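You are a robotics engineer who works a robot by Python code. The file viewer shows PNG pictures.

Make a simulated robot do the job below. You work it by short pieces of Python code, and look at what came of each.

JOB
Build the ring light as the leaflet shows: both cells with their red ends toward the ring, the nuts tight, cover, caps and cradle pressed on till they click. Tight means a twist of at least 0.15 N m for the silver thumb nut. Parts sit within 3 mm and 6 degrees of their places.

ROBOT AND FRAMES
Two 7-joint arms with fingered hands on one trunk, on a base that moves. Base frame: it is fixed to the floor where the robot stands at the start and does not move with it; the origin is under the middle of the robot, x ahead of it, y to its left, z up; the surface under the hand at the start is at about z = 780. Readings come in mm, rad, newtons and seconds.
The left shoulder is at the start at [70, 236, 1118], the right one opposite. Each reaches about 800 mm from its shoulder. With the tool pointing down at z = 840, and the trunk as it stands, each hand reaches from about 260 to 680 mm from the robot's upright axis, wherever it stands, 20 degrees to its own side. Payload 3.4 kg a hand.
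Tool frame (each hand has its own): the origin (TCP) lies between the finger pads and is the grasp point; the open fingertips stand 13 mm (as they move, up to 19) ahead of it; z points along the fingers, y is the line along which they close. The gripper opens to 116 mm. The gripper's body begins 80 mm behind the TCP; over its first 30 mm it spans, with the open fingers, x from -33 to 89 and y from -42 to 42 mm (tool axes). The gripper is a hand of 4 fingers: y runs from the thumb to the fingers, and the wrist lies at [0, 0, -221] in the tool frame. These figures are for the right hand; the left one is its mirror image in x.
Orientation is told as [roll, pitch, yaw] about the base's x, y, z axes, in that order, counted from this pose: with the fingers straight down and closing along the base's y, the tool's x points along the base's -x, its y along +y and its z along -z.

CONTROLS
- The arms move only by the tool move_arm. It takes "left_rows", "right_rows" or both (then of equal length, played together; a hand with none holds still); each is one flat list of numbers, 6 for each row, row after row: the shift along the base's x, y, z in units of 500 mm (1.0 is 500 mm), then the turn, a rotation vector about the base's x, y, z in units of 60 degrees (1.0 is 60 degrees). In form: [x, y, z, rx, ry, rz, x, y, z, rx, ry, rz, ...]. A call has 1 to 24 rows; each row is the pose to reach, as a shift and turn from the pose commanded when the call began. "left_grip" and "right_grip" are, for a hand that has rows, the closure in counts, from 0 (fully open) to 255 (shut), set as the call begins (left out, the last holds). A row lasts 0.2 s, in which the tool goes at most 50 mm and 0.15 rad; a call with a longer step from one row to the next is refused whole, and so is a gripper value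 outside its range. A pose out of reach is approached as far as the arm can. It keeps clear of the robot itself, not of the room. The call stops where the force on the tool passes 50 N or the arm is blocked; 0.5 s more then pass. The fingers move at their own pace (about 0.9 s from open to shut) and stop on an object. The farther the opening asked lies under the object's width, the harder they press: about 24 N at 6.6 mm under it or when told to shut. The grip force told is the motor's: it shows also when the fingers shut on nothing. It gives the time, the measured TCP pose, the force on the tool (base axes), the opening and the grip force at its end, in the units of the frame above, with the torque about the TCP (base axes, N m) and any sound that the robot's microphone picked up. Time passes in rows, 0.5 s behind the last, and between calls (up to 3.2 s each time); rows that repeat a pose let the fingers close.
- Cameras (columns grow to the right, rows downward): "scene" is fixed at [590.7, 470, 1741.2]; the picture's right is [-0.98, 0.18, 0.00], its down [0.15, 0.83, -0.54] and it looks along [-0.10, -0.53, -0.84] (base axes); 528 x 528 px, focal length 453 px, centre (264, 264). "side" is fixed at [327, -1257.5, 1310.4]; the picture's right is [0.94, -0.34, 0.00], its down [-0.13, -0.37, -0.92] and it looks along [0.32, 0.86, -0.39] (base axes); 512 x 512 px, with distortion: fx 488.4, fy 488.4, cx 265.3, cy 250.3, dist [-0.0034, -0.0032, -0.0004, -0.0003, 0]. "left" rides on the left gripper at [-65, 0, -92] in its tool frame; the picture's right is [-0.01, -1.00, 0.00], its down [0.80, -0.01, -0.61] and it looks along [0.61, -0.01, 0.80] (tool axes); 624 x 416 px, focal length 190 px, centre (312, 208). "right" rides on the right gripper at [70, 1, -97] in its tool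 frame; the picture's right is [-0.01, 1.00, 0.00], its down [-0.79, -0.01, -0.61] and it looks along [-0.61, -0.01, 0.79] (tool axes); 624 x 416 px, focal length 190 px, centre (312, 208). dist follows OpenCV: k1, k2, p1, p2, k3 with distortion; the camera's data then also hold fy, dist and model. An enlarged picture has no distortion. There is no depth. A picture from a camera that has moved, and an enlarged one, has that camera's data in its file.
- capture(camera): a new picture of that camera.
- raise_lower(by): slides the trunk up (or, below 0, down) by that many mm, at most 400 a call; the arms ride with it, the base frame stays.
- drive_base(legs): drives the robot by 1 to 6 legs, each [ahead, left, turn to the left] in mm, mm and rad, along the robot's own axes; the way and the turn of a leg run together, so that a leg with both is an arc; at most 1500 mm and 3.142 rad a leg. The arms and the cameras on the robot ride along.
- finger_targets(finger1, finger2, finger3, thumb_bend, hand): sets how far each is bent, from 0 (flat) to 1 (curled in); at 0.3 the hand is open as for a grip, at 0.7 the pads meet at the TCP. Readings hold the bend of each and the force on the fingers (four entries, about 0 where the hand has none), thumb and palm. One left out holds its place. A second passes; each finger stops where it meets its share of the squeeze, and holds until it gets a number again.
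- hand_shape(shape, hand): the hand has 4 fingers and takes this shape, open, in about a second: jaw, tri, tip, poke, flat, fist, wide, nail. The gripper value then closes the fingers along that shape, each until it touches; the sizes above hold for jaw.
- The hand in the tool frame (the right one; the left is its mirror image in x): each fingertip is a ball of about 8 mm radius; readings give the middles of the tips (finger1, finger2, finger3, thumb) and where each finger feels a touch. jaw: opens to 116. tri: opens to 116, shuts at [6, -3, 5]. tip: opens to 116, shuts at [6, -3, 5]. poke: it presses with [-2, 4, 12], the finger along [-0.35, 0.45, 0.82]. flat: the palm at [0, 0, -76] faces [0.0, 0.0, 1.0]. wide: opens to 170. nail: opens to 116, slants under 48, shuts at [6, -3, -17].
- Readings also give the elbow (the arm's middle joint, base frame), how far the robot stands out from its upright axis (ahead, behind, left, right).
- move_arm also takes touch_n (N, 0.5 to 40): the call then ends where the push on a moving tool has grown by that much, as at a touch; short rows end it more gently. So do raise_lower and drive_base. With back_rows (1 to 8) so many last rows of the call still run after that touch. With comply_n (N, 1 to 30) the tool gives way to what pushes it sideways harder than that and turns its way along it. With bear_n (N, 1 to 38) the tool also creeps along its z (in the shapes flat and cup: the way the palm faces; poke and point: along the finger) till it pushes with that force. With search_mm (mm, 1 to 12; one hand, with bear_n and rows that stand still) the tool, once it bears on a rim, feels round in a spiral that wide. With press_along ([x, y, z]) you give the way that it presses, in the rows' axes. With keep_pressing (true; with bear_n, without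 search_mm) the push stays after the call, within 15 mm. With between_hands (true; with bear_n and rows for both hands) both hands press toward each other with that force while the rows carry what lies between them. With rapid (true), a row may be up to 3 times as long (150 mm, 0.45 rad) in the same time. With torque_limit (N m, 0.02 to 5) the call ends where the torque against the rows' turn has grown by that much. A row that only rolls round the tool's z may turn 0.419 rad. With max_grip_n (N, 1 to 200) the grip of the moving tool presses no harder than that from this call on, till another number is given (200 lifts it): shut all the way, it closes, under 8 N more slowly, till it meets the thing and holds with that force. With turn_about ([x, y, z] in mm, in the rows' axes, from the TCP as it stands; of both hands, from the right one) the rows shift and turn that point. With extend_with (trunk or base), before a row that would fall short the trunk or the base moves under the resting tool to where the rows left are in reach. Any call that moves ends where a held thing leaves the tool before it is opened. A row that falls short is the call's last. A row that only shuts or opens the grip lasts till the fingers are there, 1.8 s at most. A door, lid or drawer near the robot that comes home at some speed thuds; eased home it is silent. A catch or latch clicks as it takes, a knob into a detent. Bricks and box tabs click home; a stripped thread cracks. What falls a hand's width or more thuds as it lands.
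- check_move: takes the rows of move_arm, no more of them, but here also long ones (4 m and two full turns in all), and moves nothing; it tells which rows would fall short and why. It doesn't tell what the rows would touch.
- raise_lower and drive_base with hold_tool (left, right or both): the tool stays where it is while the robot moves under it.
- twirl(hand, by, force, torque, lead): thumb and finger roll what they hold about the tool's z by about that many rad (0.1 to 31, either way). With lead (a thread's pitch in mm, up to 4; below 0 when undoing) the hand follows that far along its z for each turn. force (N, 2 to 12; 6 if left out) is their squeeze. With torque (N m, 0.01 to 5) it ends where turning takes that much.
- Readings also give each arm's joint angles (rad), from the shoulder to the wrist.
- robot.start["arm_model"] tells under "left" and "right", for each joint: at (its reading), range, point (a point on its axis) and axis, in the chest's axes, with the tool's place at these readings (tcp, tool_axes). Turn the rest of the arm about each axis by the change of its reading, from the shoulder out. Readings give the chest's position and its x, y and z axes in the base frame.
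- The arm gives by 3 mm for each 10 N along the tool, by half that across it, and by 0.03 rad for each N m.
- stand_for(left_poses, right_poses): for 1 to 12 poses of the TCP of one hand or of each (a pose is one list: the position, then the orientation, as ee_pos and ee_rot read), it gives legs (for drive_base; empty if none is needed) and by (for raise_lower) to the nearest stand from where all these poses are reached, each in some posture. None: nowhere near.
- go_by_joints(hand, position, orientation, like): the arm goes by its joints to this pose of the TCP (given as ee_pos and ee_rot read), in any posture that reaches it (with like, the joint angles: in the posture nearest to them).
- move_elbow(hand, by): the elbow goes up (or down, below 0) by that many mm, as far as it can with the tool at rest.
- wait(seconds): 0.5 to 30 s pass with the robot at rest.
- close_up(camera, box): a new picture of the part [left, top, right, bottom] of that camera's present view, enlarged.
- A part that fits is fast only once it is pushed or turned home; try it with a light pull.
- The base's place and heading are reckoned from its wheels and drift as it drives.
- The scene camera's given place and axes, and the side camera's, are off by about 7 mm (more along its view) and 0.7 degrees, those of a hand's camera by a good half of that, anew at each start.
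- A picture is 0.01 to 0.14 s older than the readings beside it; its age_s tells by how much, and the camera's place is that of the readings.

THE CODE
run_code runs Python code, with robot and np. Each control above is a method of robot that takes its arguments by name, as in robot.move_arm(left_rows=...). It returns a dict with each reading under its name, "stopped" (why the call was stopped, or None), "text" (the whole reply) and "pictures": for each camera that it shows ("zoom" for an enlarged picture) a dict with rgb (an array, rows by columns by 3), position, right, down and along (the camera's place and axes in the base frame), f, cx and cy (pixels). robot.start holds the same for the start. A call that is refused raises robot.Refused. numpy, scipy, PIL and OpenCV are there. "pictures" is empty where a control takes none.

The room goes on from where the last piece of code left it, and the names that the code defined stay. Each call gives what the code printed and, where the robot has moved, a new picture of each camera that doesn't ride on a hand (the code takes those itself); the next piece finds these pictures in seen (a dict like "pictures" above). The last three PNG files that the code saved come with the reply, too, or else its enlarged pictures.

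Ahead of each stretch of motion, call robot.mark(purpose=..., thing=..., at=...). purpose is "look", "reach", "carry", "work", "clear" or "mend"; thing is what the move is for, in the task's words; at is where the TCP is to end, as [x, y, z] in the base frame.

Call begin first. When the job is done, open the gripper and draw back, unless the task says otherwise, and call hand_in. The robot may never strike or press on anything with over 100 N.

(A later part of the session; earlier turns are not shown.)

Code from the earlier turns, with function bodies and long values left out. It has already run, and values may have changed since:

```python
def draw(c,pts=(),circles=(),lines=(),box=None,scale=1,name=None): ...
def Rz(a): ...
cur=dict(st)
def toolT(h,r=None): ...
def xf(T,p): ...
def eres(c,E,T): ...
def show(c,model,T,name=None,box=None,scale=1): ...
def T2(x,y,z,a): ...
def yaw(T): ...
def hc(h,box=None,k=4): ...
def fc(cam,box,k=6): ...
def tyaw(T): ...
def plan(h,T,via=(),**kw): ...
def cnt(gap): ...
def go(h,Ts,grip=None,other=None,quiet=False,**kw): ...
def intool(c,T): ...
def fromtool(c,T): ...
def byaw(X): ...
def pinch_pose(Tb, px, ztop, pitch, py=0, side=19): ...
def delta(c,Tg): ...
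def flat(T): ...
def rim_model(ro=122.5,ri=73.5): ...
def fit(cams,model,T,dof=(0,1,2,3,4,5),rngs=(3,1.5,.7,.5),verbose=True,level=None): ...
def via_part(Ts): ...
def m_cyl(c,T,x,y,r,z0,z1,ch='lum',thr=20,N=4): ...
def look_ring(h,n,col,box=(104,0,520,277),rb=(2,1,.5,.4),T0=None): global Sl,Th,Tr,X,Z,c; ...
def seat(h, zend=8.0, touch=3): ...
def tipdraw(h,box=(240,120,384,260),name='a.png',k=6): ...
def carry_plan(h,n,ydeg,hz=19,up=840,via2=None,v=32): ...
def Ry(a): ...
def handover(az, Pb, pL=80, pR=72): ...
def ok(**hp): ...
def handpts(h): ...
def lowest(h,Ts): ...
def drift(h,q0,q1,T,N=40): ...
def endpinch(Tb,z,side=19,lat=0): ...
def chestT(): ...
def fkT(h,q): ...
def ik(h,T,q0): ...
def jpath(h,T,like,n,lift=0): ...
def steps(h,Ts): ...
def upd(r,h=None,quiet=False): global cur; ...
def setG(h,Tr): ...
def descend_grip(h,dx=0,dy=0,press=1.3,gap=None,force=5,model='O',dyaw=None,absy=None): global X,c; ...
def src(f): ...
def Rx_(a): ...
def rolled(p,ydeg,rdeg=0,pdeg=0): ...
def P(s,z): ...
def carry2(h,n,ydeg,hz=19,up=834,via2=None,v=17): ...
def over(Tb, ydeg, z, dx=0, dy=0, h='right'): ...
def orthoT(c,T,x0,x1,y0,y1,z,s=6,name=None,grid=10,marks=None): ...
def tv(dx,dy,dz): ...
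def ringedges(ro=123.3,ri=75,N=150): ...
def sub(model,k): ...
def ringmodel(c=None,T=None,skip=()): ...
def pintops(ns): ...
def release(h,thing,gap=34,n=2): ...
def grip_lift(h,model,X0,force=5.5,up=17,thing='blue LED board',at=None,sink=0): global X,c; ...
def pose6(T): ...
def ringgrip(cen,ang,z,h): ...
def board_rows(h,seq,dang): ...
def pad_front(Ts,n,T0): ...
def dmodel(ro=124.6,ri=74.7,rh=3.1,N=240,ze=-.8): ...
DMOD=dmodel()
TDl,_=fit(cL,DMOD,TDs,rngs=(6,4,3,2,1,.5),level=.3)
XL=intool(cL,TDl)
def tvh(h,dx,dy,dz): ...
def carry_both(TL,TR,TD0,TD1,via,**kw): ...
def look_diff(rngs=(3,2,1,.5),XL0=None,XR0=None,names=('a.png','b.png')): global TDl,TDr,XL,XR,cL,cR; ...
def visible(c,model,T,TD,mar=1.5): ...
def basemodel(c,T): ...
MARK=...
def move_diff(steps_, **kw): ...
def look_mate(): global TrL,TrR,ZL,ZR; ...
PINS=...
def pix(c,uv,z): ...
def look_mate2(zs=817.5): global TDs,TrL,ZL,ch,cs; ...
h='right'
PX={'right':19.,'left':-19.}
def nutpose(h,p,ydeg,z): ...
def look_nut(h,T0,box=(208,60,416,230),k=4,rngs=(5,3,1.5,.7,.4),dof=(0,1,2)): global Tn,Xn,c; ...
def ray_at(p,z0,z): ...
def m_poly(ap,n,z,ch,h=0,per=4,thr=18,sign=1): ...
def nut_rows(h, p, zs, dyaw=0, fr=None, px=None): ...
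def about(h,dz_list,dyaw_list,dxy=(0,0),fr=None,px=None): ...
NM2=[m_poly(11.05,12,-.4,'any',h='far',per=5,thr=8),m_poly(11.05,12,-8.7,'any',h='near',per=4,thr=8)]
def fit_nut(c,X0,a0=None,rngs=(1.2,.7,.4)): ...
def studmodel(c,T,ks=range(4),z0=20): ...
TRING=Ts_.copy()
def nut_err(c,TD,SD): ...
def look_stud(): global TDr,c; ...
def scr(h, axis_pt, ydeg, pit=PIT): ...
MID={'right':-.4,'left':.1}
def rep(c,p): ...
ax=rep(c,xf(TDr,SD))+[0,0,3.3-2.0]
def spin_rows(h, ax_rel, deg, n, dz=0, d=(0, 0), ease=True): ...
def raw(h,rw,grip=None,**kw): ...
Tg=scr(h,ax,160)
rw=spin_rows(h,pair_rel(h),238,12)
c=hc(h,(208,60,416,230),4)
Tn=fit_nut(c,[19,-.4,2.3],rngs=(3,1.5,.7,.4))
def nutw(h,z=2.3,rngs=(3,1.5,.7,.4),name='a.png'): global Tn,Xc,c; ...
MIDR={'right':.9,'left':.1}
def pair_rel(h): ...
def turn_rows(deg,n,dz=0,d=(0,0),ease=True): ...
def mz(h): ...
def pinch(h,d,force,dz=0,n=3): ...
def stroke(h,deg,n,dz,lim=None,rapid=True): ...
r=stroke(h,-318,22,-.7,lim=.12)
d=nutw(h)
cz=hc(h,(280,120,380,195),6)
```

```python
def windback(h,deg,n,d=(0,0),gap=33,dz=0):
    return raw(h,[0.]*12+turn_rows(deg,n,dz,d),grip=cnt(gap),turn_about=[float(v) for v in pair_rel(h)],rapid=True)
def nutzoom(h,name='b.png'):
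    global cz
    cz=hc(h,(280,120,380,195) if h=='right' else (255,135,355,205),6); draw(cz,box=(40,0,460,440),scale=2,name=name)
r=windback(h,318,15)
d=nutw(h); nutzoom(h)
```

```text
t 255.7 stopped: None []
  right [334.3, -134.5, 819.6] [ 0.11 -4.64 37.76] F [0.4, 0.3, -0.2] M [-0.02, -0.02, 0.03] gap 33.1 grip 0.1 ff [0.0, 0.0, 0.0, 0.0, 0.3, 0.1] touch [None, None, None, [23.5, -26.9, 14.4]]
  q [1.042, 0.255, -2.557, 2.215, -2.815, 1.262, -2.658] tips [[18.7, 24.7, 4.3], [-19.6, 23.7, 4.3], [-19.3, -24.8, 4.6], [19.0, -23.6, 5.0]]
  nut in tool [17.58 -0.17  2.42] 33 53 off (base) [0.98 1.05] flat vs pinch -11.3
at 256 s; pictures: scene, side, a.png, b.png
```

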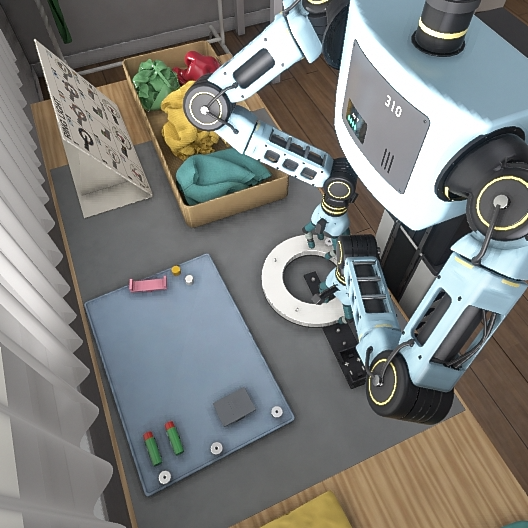

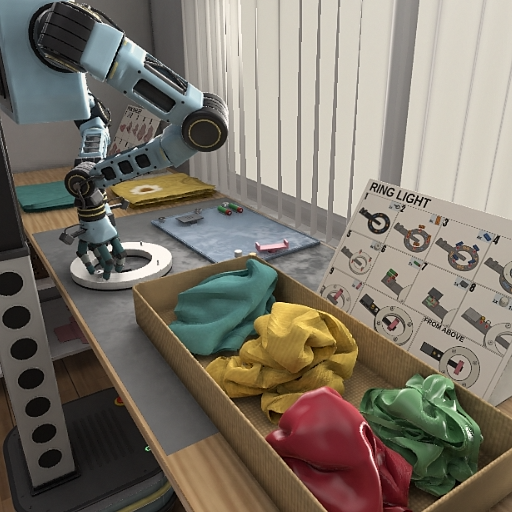

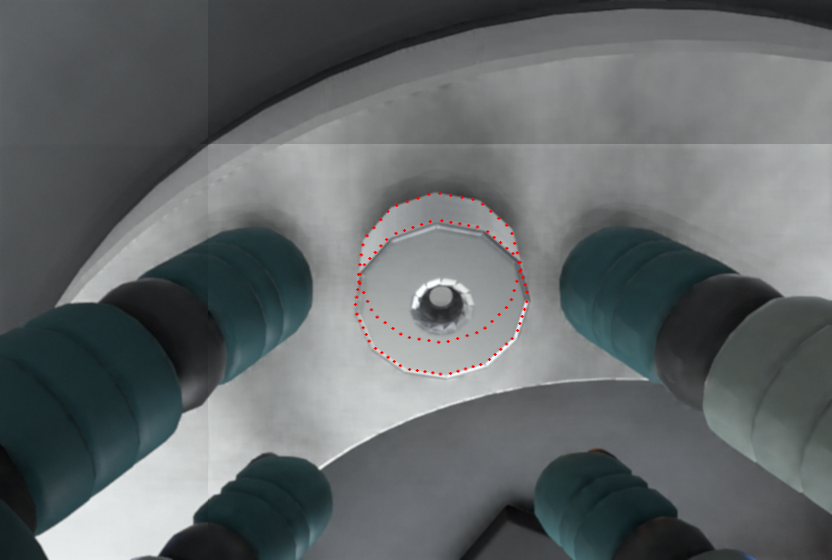

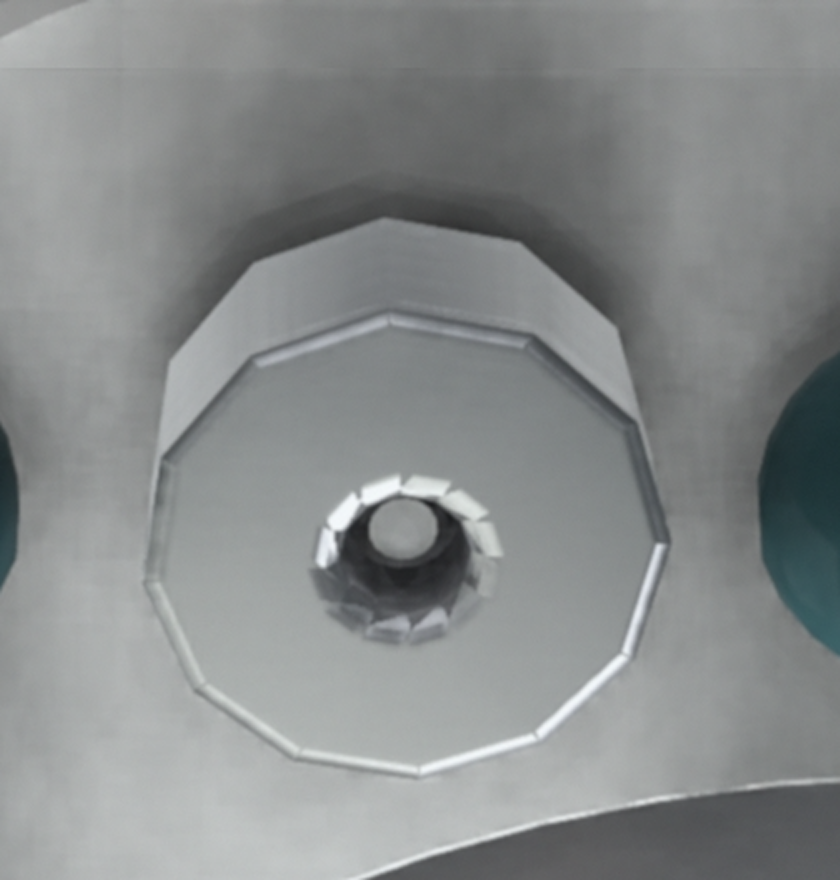

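```python
pinch(h,d,7,dz=1.3)
r=stroke(h,-318,22,0,lim=.1)
d=nutw(h); nutzoom(h)
```

```text
t 256.8 stopped: None []
  right [337.3, -134.6, 820.1] [ 0.23 -4.64 37.64] F [0.3, 0.5, -0.6] M [0.0, 0.01, -0.01] gap 14.7 grip 0.1 ff [0.2, 0.1, 0.1, 0.0, 0.4, 0.0] touch None
  q [1.049, 0.258, -2.557, 2.222, -2.812, 1.26, -2.658] tips [[18.2, 21.4, 4.5], [-19.1, 9.7, 4.5], [-18.9, -10.8, 4.3], [18.6, -17.0, 5.0]]
t 261.9 stopped: None []
  right [324.0, -126.5, 821.7] [ 0.17 -5.16 79.41] F [-1.3, 0.6, 0.8] M [-0.03, -0.01, -0.04] gap 9.0 grip 6.8 ff [4.8, 0.0, 0.0, 0.0, 3.7, 0.1] touch [[19.4, 12.5, 3.3], None, None, [17.8, -10.3, 3.5]]
  q [0.941, 0.394, -2.456, 2.22, -2.868, 1.244, 2.744] tips [[18.8, 16.3, 4.5], [-18.6, 4.6, 3.5], [-19.2, -4.6, 4.1], [19.9, -11.4, 3.1]]
  twist about the nut -0.014 turned (mod 360) 318.2
  nut in tool [19.06  1.03  2.3 ] 28 32 off (base) [-1.41  0.2 ] flat vs pinch 11.7
at 262 s; pictures: scene, side, a.png, b.png
```

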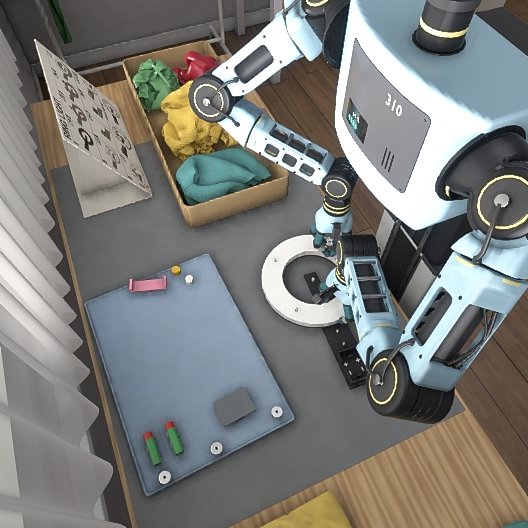

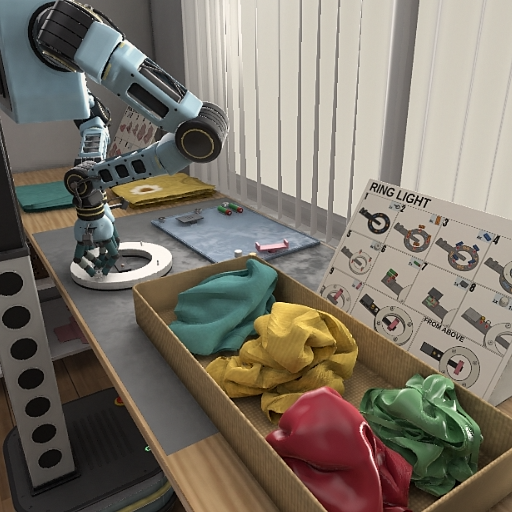

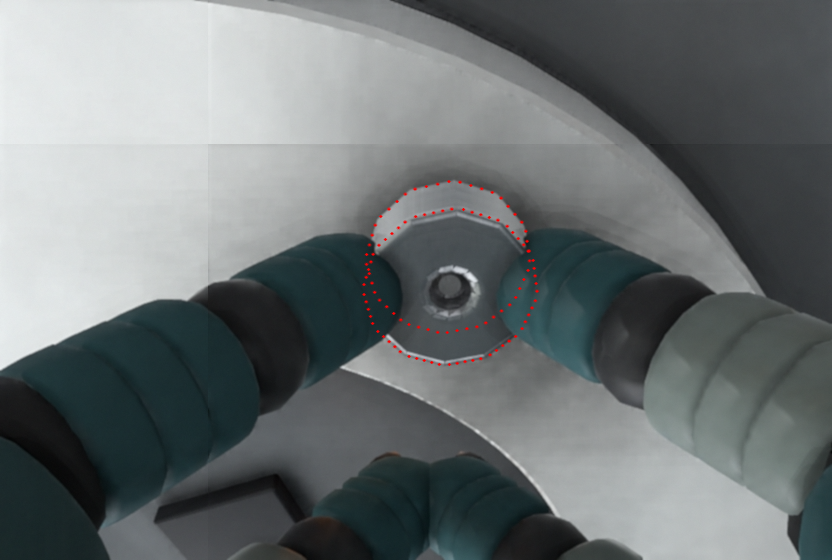

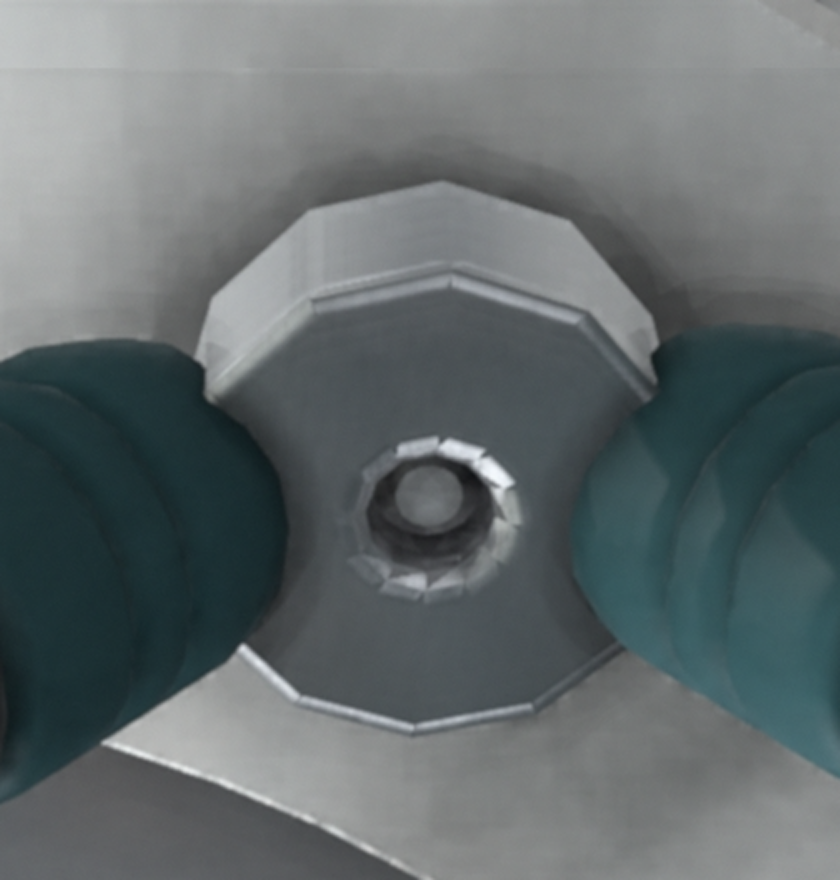

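```python
r=windback(h,318,15)
d=nutw(h,name=None); nutzoom(h,'c.png')
pinch(h,d,8,dz=-.4)
r=stroke(h,-318,22,0,lim=.1)
d=nutw(h); nutzoom(h)
```

```text
t 266.7 stopped: None []
  right [336.7, -134.8, 821.5] [ 0.   -4.76 37.82] F [-0.3, 0.2, -0.4] M [-0.02, 0.02, 0.03] gap 33.0 grip 0.1 ff [0.1, 0.0, 0.1, 0.0, 0.1, 0.1] touch None
  q [1.049, 0.25, -2.562, 2.217, -2.813, 1.26, -2.651] tips [[19.2, 24.8, 3.9], [-19.6, 24.1, 4.0], [-18.6, -23.7, 4.1], [19.1, -23.6, 4.5]]
  nut in tool [18.67  1.82  2.33] 33 53 off (base) [-1.1   1.96] flat vs pinch -7.5
t 267.8 stopped: None []
  right [334.0, -131.7, 821.2] [ 0.   -4.76 37.7 ] F [0.7, -1.2, 0.1] M [-0.01, -0.02, -0.01] gap 17.8 grip 0.1 ff [0.1, 0.0, 0.1, 0.0, 0.6, 0.0] touch [None, None, None, [19.8, -11.4, 4.0]]
  q [1.047, 0.243, -2.555, 2.215, -2.805, 1.264, -2.649] tips [[18.7, 19.9, 4.9], [-19.0, 13.9, 5.0], [-17.9, -13.0, 4.8], [18.3, -18.2, 4.1]]
t 272.9 stopped: None []
  right [321.4, -125.5, 822.2] [ 0.57 -4.87 79.47] F [-3.8, -2.3, 0.3] M [-0.01, 0.04, -0.03] gap 8.6 grip 8.5 ff [7.6, 0.0, 0.0, 0.0, 4.4, 0.0] touch [[18.3, 12.4, 4.8], None, None, [18.3, -10.6, 3.3]]
  q [0.937, 0.391, -2.454, 2.217, -2.861, 1.243, 2.742] tips [[19.3, 14.5, 4.3], [-18.7, 5.0, 4.8], [-19.1, -3.2, 5.0], [17.9, -12.5, 3.0]]
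  twist about the nut 0.029 turned (mod 360) 318.2
  nut in tool [16.56  0.49  2.51] 22 39 off (base) [-0.44  2.55] flat vs pinch -13.4
at 273 s; pictures: scene, side, c.png, a.png, b.png
```

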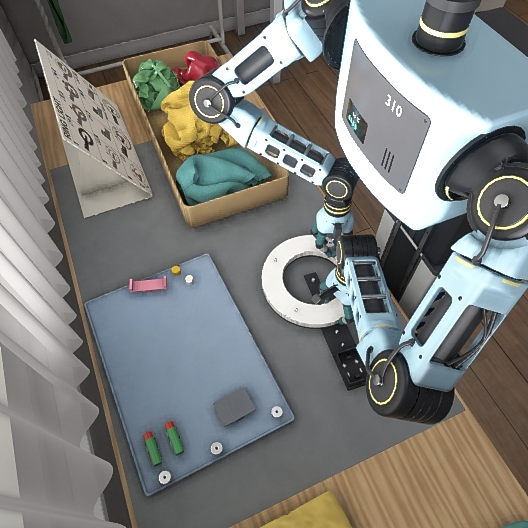

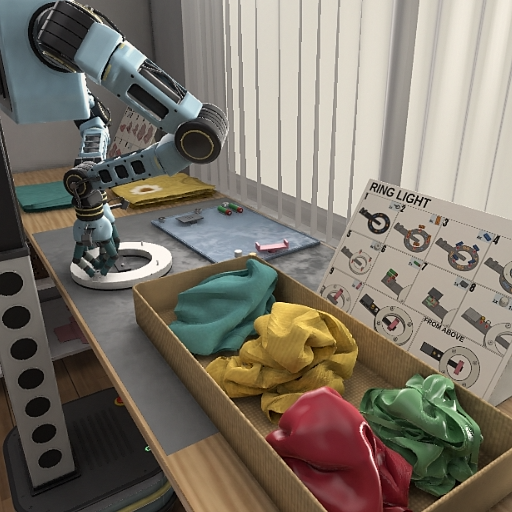

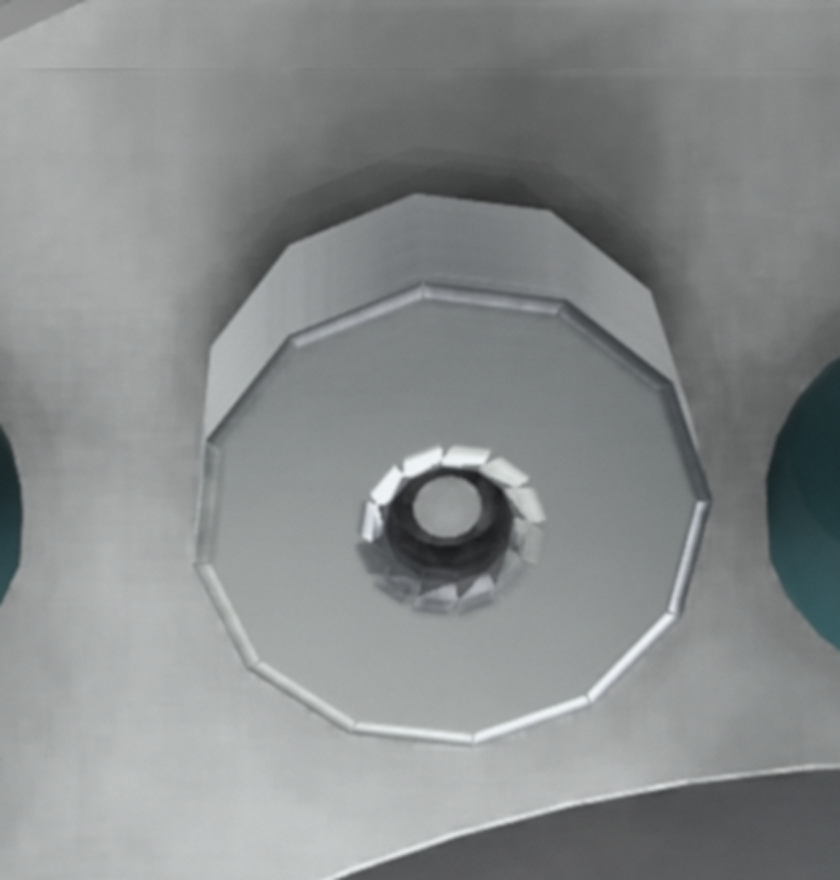

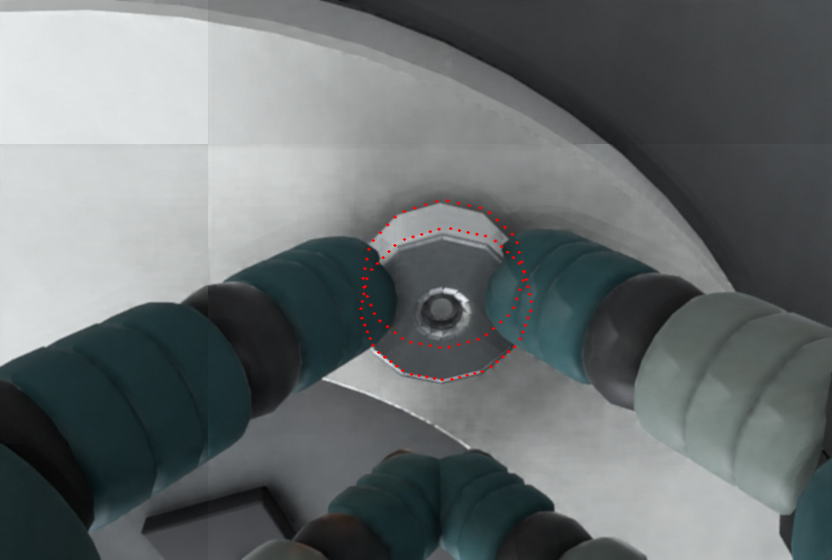

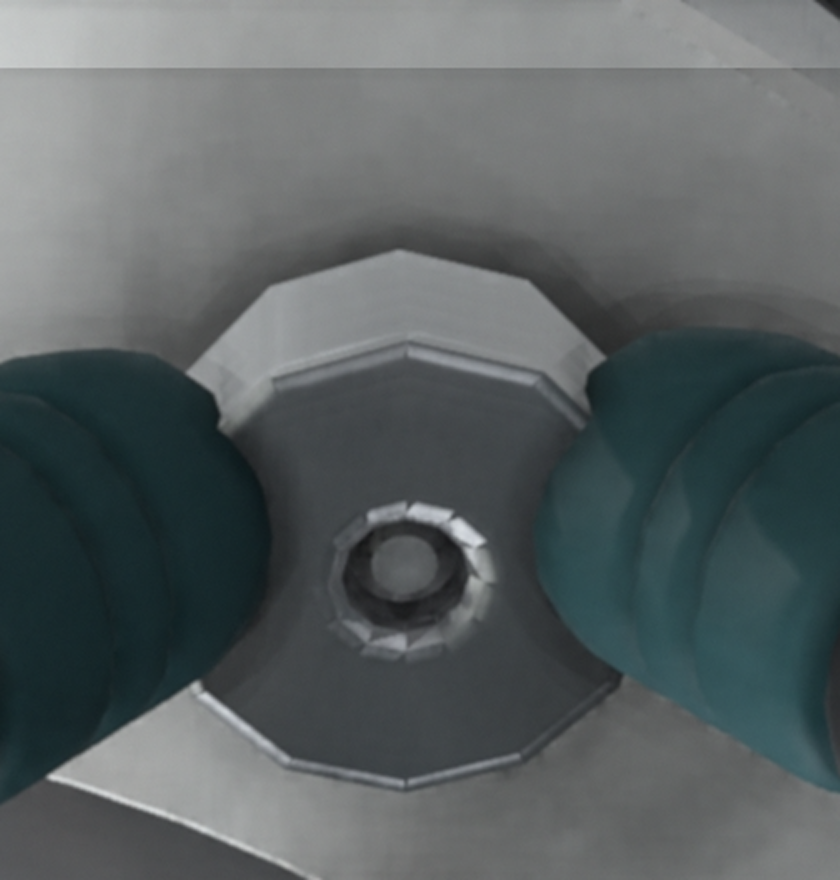

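```python
r=windback(h,240,12,d=d*.5)
d=nutw(h,name=None); nutzoom(h,'c.png')
pinch(h,d*.6,12,dz=-.6,n=4)
r=stroke(h,-185,24,0,lim=.2,rapid=False)
print(r['text'].split('\n')[-3:]); print('left F',r['left_contact_force'],r['left_moment'])
d=nutw(h); nutzoom(h)
```

```text
t 277.2 stopped: None []
  right [331.3, -156.1, 823.0] [  0.06  -4.81 -39.99] F [0.8, 1.3, -0.5] M [0.01, 0.02, -0.03] gap 33.4 grip 0.1 ff [0.1, 0.0, 0.0, 0.0, 0.0, 0.0] touch None
  q [1.049, 0.225, -2.564, 2.217, -2.705, 1.309, -1.304] tips [[18.9, 25.4, 5.0], [-19.1, 24.3, 5.0], [-18.4, -25.3, 4.9], [18.0, -23.4, 4.4]]
  nut in tool [20.7   0.56  2.16] 26 42 off (base) [-0.68  1.83] flat vs pinch 13.1
t 278.5 stopped: None []
  right [332.5, -153.6, 821.8] [  0.11  -4.87 -40.28] F [1.0, 0.3, -0.3] M [-0.01, -0.01, 0.01] gap 15.9 grip 0.2 ff [0.2, 0.1, 0.1, 0.1, 0.1, 0.0] touch None
  q [1.045, 0.22, -2.56, 2.213, -2.702, 1.314, -1.3] tips [[18.8, 19.1, 4.6], [-18.7, 9.7, 3.7], [-18.8, -7.3, 4.7], [17.6, -18.8, 3.4]]
t 284.0 stopped: None []
  right [305.3, -128.9, 820.6] [  0.57  -4.93 134.47] F [-1.5, -4.3, 1.6] M [-0.06, -0.03, 0.04] gap 10.7 grip 12.5 ff [11.2, 0.0, 0.1, 0.0, 7.3, 0.0] touch [[16.8, 12.0, 3.8], None, None, [18.0, -9.8, 1.7]]
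  q [0.698, 0.572, -2.22, 2.204, -2.857, 1.288, 1.499] tips [[19.5, 14.0, 4.3], [-18.8, 6.6, 3.4], [-19.3, -1.9, 3.0], [18.3, -11.7, 2.3]]
  twist about the nut 0.114 turned (mod 360) 185.2
['stands out: [291.0, 263.0, 397.0, 438.0]', 'chest position: [220.8, -53.5, 1325.5]', 'chest axes: [[0.9782, 0.2076, -0.0009], [-0.2076, 0.9782, 0.0007], [0.001, -0.0005, 1.0]]']
left F [-0.1, 1.3, -0.6] [0.02, -0.01, 0.05]
  nut in tool [15.02  0.3   2.65] 39 40 off (base) [-3.28  2.34] flat vs pinch -1.4
at 284 s; pictures: scene, side, c.png, a.png, b.png
```

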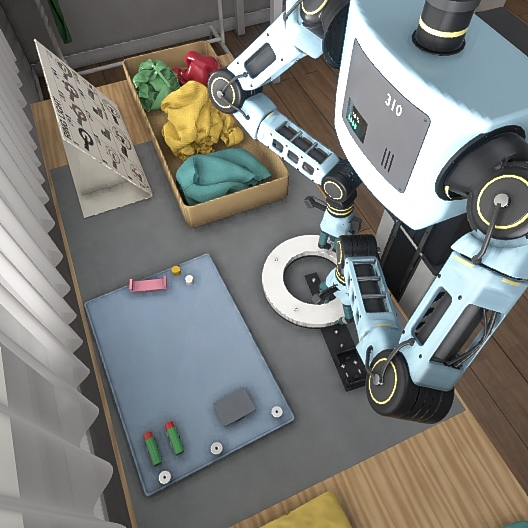

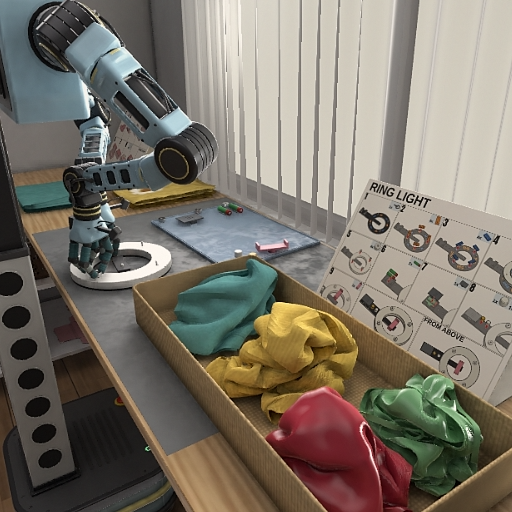

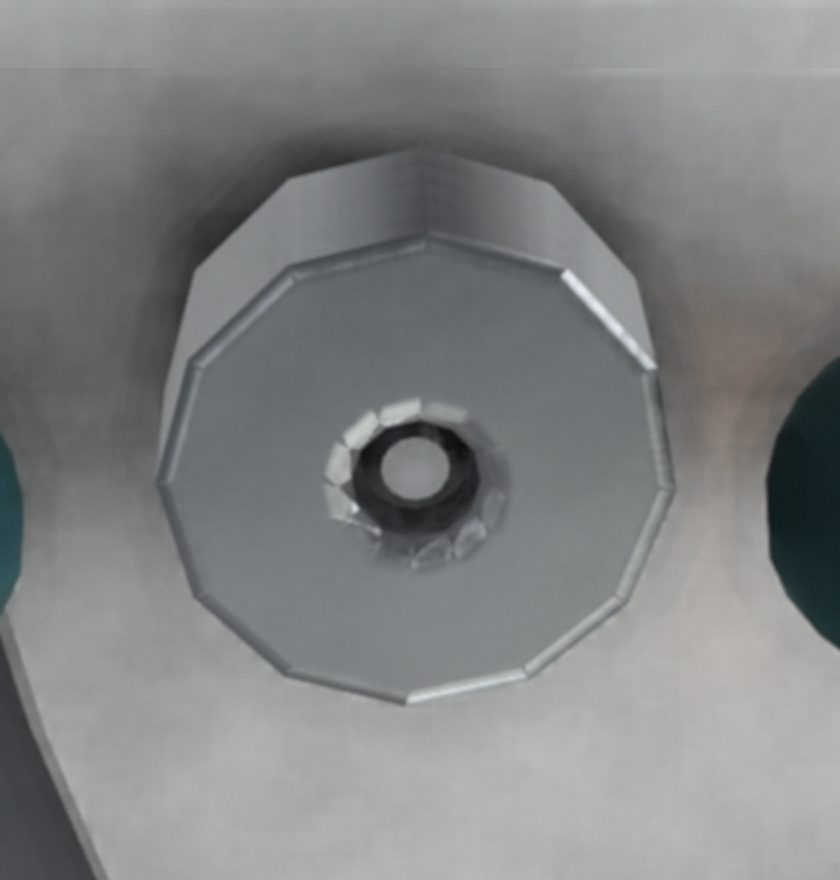

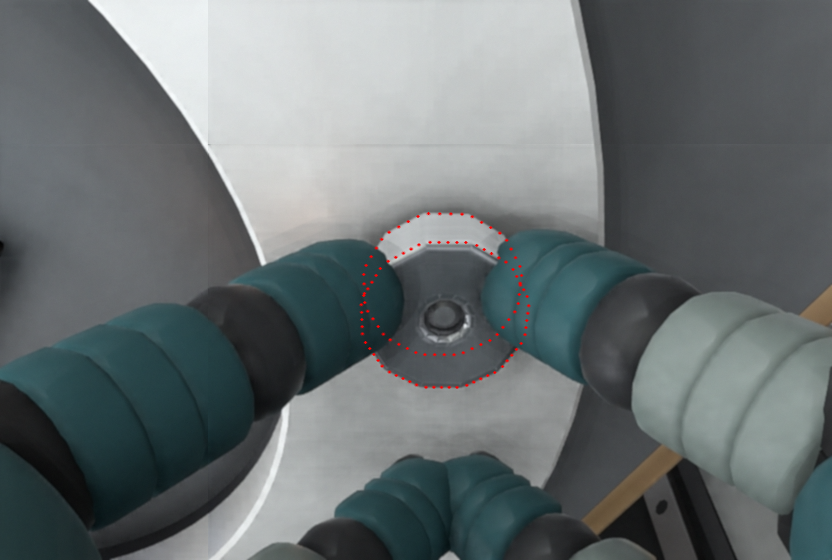

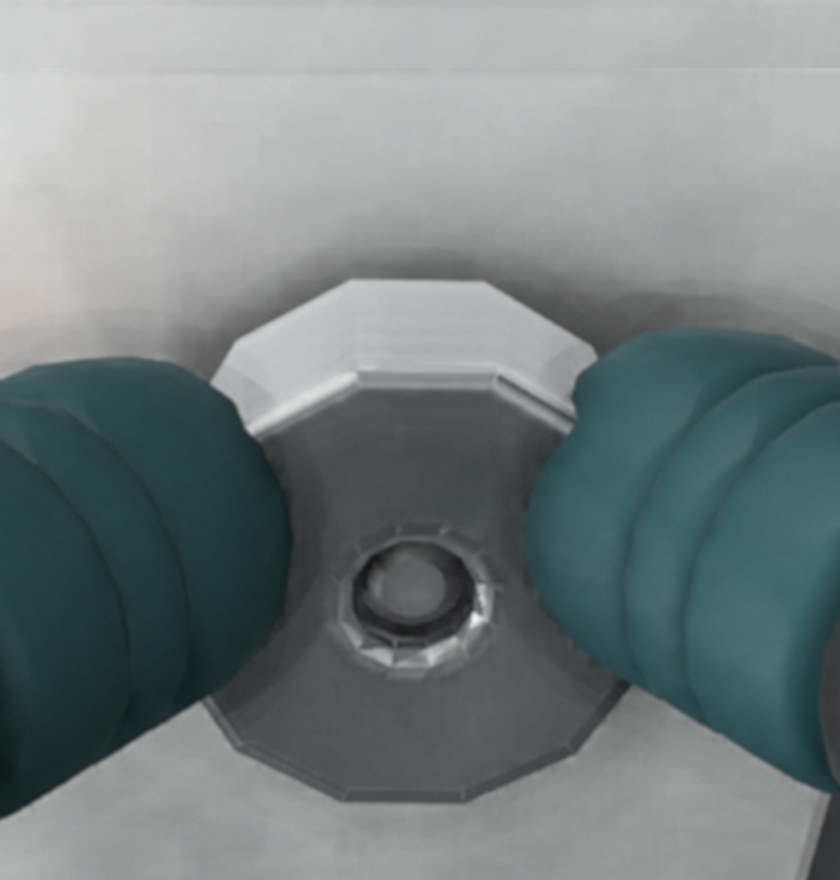

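```python
cs=fc('scene',(255,215,385,395),6)
def base_scene(T0,ks=(2,3),name='a.png'):
    m=studmodel(cs,T0,ks)+PINS+MARK+m_cyl(cs,T0,0,0,4.2,1.5,4.5,N=8,thr=10)
    T,_=fit(cs,m,T0,dof=(0,1,5),rngs=(6,4,2,1,.5)); show(cs,m,T,name,scale=1.3); return T
Tb_=base_scene(TRING); print(TRING[:3,3],np.degrees(yaw(TRING)))
cL=hc('left',(0,0,624,330),3); TDl,_=fit(cL,DMOD[:2],TDl,dof=(0,1,2,3,4),rngs=(4,3,2,1,.5),level=.5); print(intool(cL,TDl)[:3,3],XL[:3,3]); show(cL,DMOD[:2],TDl,'b.png',scale=.7)
print({k:v for k,v in r.items() if k.startswith('left') and 'joint' not in k})
```

```text
fit [376.33 -58.85 784.9 ] [  0.     0.   100.18] n 85 inl 38 med 1.17
[376.85 -61.6  784.9 ] 99.52391587163696
  fit [377.74 -59.98 803.3 ] [-0.21  0.01  9.17] n 146 inl 132 med 0.15
[ -2.2  -95.62  -3.36] [ -1.53 -96.81  -2.93]
{'left_ee_pos': [337.6, 27.2, 800.4], 'left_ee_rot': [0.007, -0.014, 0.399], 'left_contact_force': [-0.1, 1.3, -0.6], 'left_moment': [0.02, -0.01, 0.05], 'left_finger_gap': 39.5, 'left_gripper_force': 8.5, 'left_shape': 'tip', 'left_bend': [0.55, 0.56, 0.57, 0.57], 'left_finger forces': [7.7, 7.1, 7.2, 0.1, 6.8, 0.0], 'left_fingertips': [[-19.2, 28.3, 5.2], [19.2, 27.9, 5.6], [19.0, -28.6, 4.0], [-19.1, -26.4, 3.4]], 'left_touch': [[-17.5, 26.6, 4.9], [17.8, 25.5, 4.2], [19.6, -24.7, 4.3], [-18.7, -23.1, 4.1]], 'left_elbow': [363.4, 314.6, 1112.8]}
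at 284 s; pictures: a.png, b.png
```

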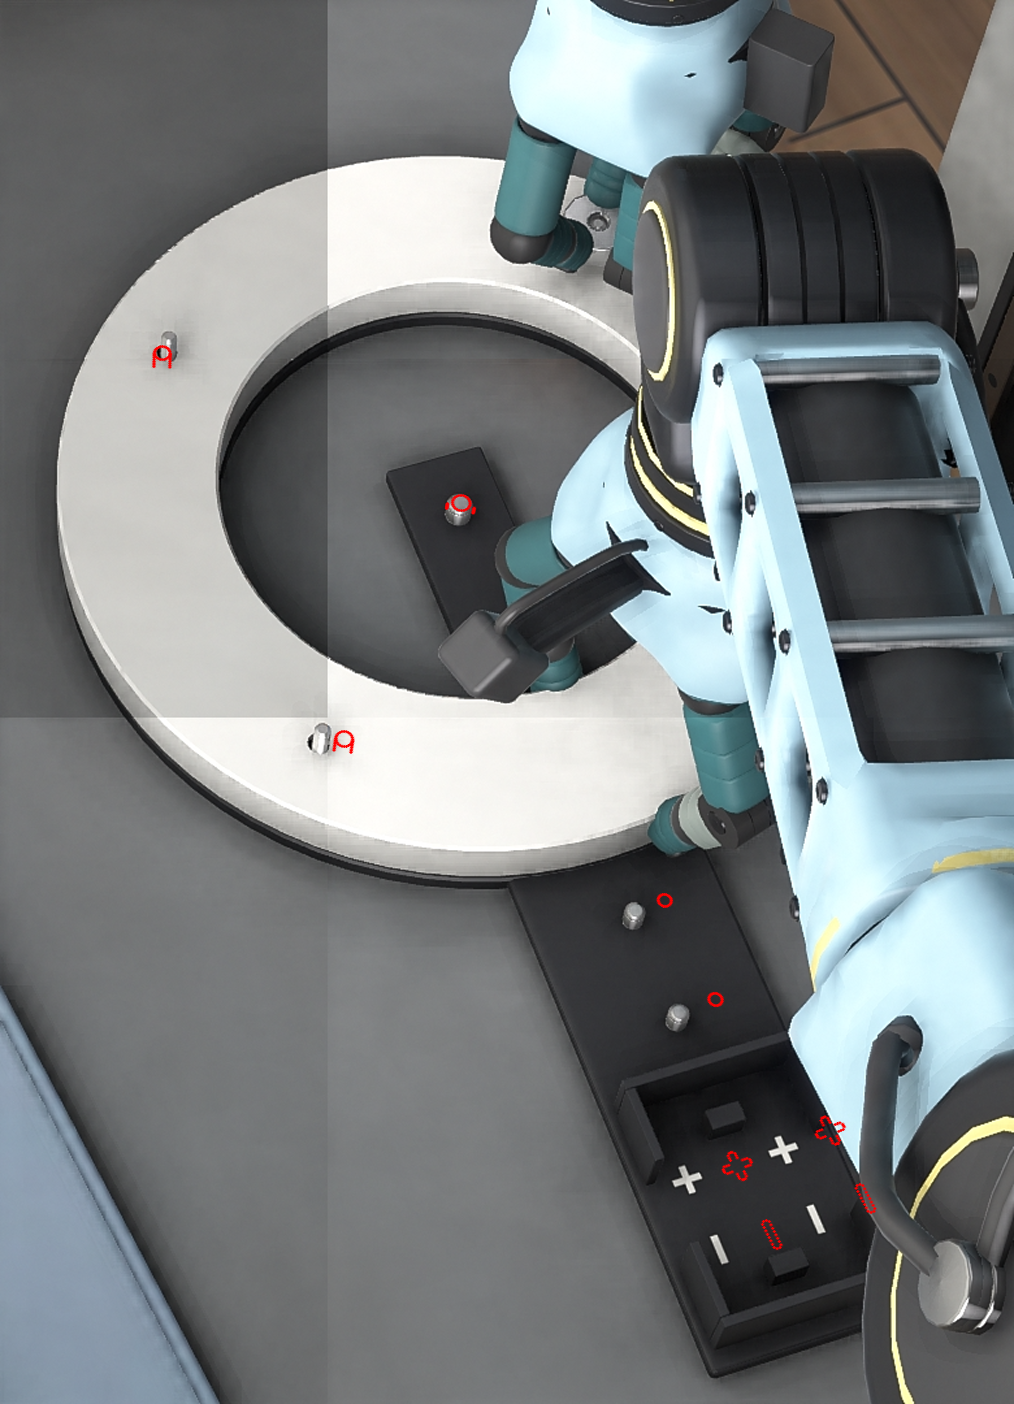

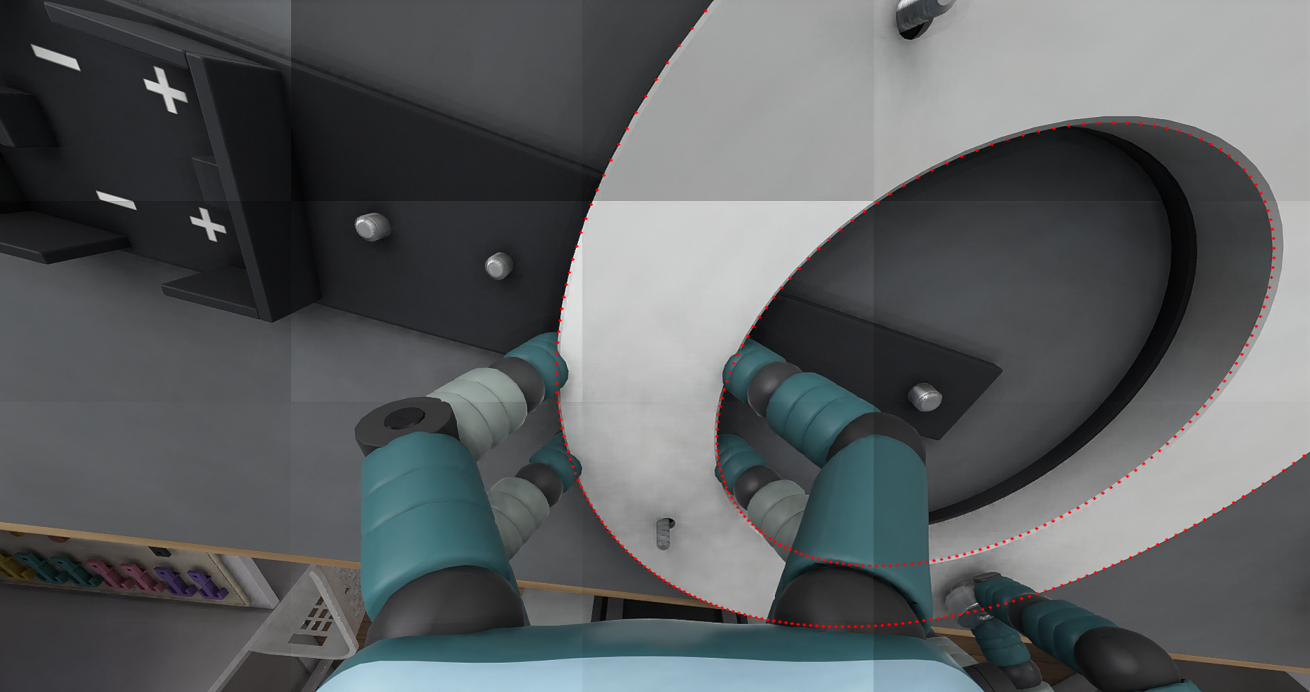

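```python
def flatw(): return round(np.degrees(yaw(Tn))%30,1)
print('nut yaw',flatw())
r=windback(h,60,4,d=d,gap=30)
d=nutw(h,name=None); print('nut yaw',flatw()); nutzoom(h,'c.png')
pinch(h,d*.7,18,dz=-.3,n=6)
d=nutw(h,name=None); print('nut yaw',flatw(),'twist',mz(h))
```

```text
nut yaw 13.0
t 287.4 stopped: None []
  right [297.1, -141.4, 819.9] [  -0.06   -4.87 -165.3 ] F [1.0, 0.6, 0.2] M [0.01, -0.01, 0.01] gap 29.5 grip 0.1 ff [0.0, 0.1, 0.1, 0.0, 0.0, 0.1] touch None
  q [0.951, 0.323, -2.473, 2.197, -2.693, 1.222, 0.74] tips [[19.2, 23.2, 4.1], [-19.4, 22.7, 4.5], [-18.7, -23.5, 3.7], [19.3, -22.5, 4.8]]
  nut in tool [17.81  0.69  2.4 ] 30 48 off (base) [-0.87 -1.35] flat vs pinch -2.1
nut yaw 12.6
t 289.2 stopped: None []
  right [296.7, -141.9, 819.4] [  -0.06   -4.87 -165.36] F [0.0, 1.5, 0.0] M [0.01, 0.03, 0.01] gap 12.1 grip 17.7 ff [13.4, 0.0, 0.0, 0.1, 15.0, 0.0] touch [[19.1, 12.0, 4.6], None, None, [17.8, -10.1, 4.3]]
  q [0.949, 0.325, -2.473, 2.196, -2.695, 1.22, 0.742] tips [[18.9, 17.8, 3.6], [-19.2, 4.2, 4.8], [-18.2, -5.9, 4.7], [19.1, -16.2, 4.4]]
  nut in tool [18.05  0.35  2.38] 33 49 off (base) [-0.73 -0.96] flat vs pinch -6.5
nut yaw 8.1 twist -0.01728435002024358
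at 289 s; pictures: scene, side, c.png
```

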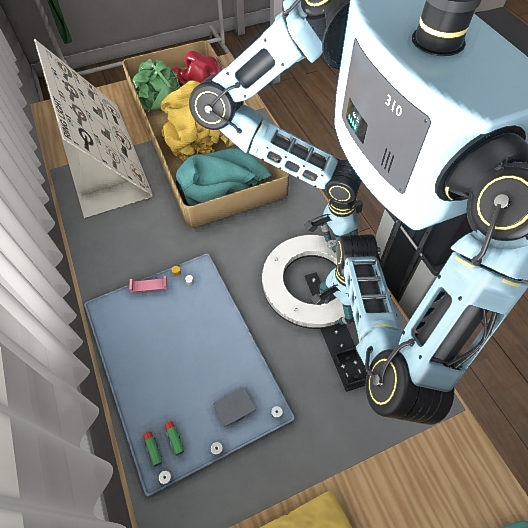

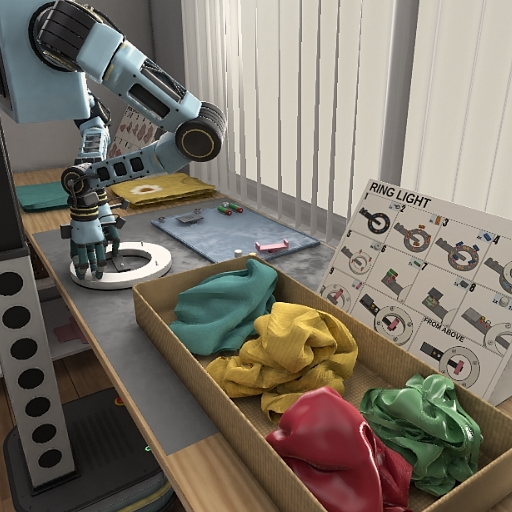

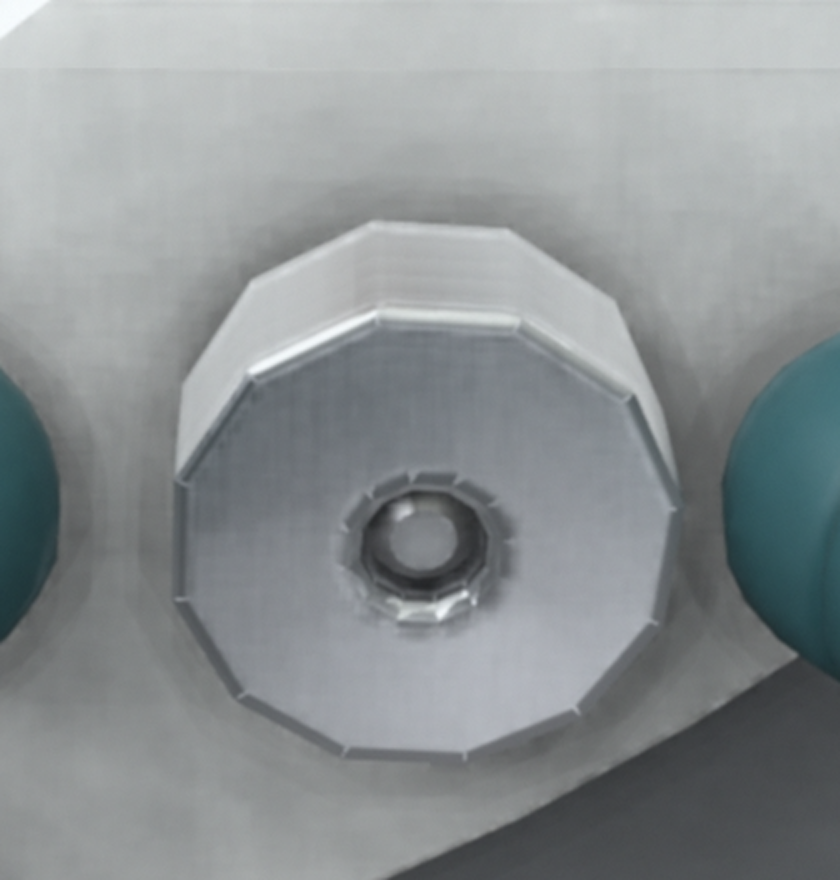

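```python
nutzoom(h,'c.png')
r=stroke(h,-45,7,0,lim=.22,rapid=False)
d=nutw(h); print('nut yaw',flatw()); nutzoom(h)
print('left',r['left_contact_force'],r['left_moment'],r['left_finger_gap'])
```

```text
t 291.2 stopped: None []
  right [298.6, -129.2, 819.1] [  0.29  -5.16 149.71] F [0.2, -1.0, 0.0] M [0.01, 0.03, 0.07] gap 11.3 grip 18.4 ff [14.1, 0.0, 0.1, 0.0, 14.3, 0.0] touch [[18.4, 13.2, 2.4], None, None, [17.8, -9.5, 1.6]]
  q [0.757, 0.517, -2.283, 2.199, -2.817, 1.272, 1.3] tips [[19.3, 14.6, 3.1], [-18.2, 2.3, 3.2], [-18.8, -5.7, 3.6], [17.6, -11.6, 2.2]]
  twist about the nut 0.084 turned (mod 360) 44.9
  nut in tool [18.55  0.44  2.34] 34 42 off (base) [-0.81 -0.5 ] flat vs pinch 2.8
nut yaw 2.5
left [-0.6, 0.4, 1.0] [0.02, -0.02, 0.03] 39.9
at 291 s; pictures: scene, side, c.png, a.png, b.png
```

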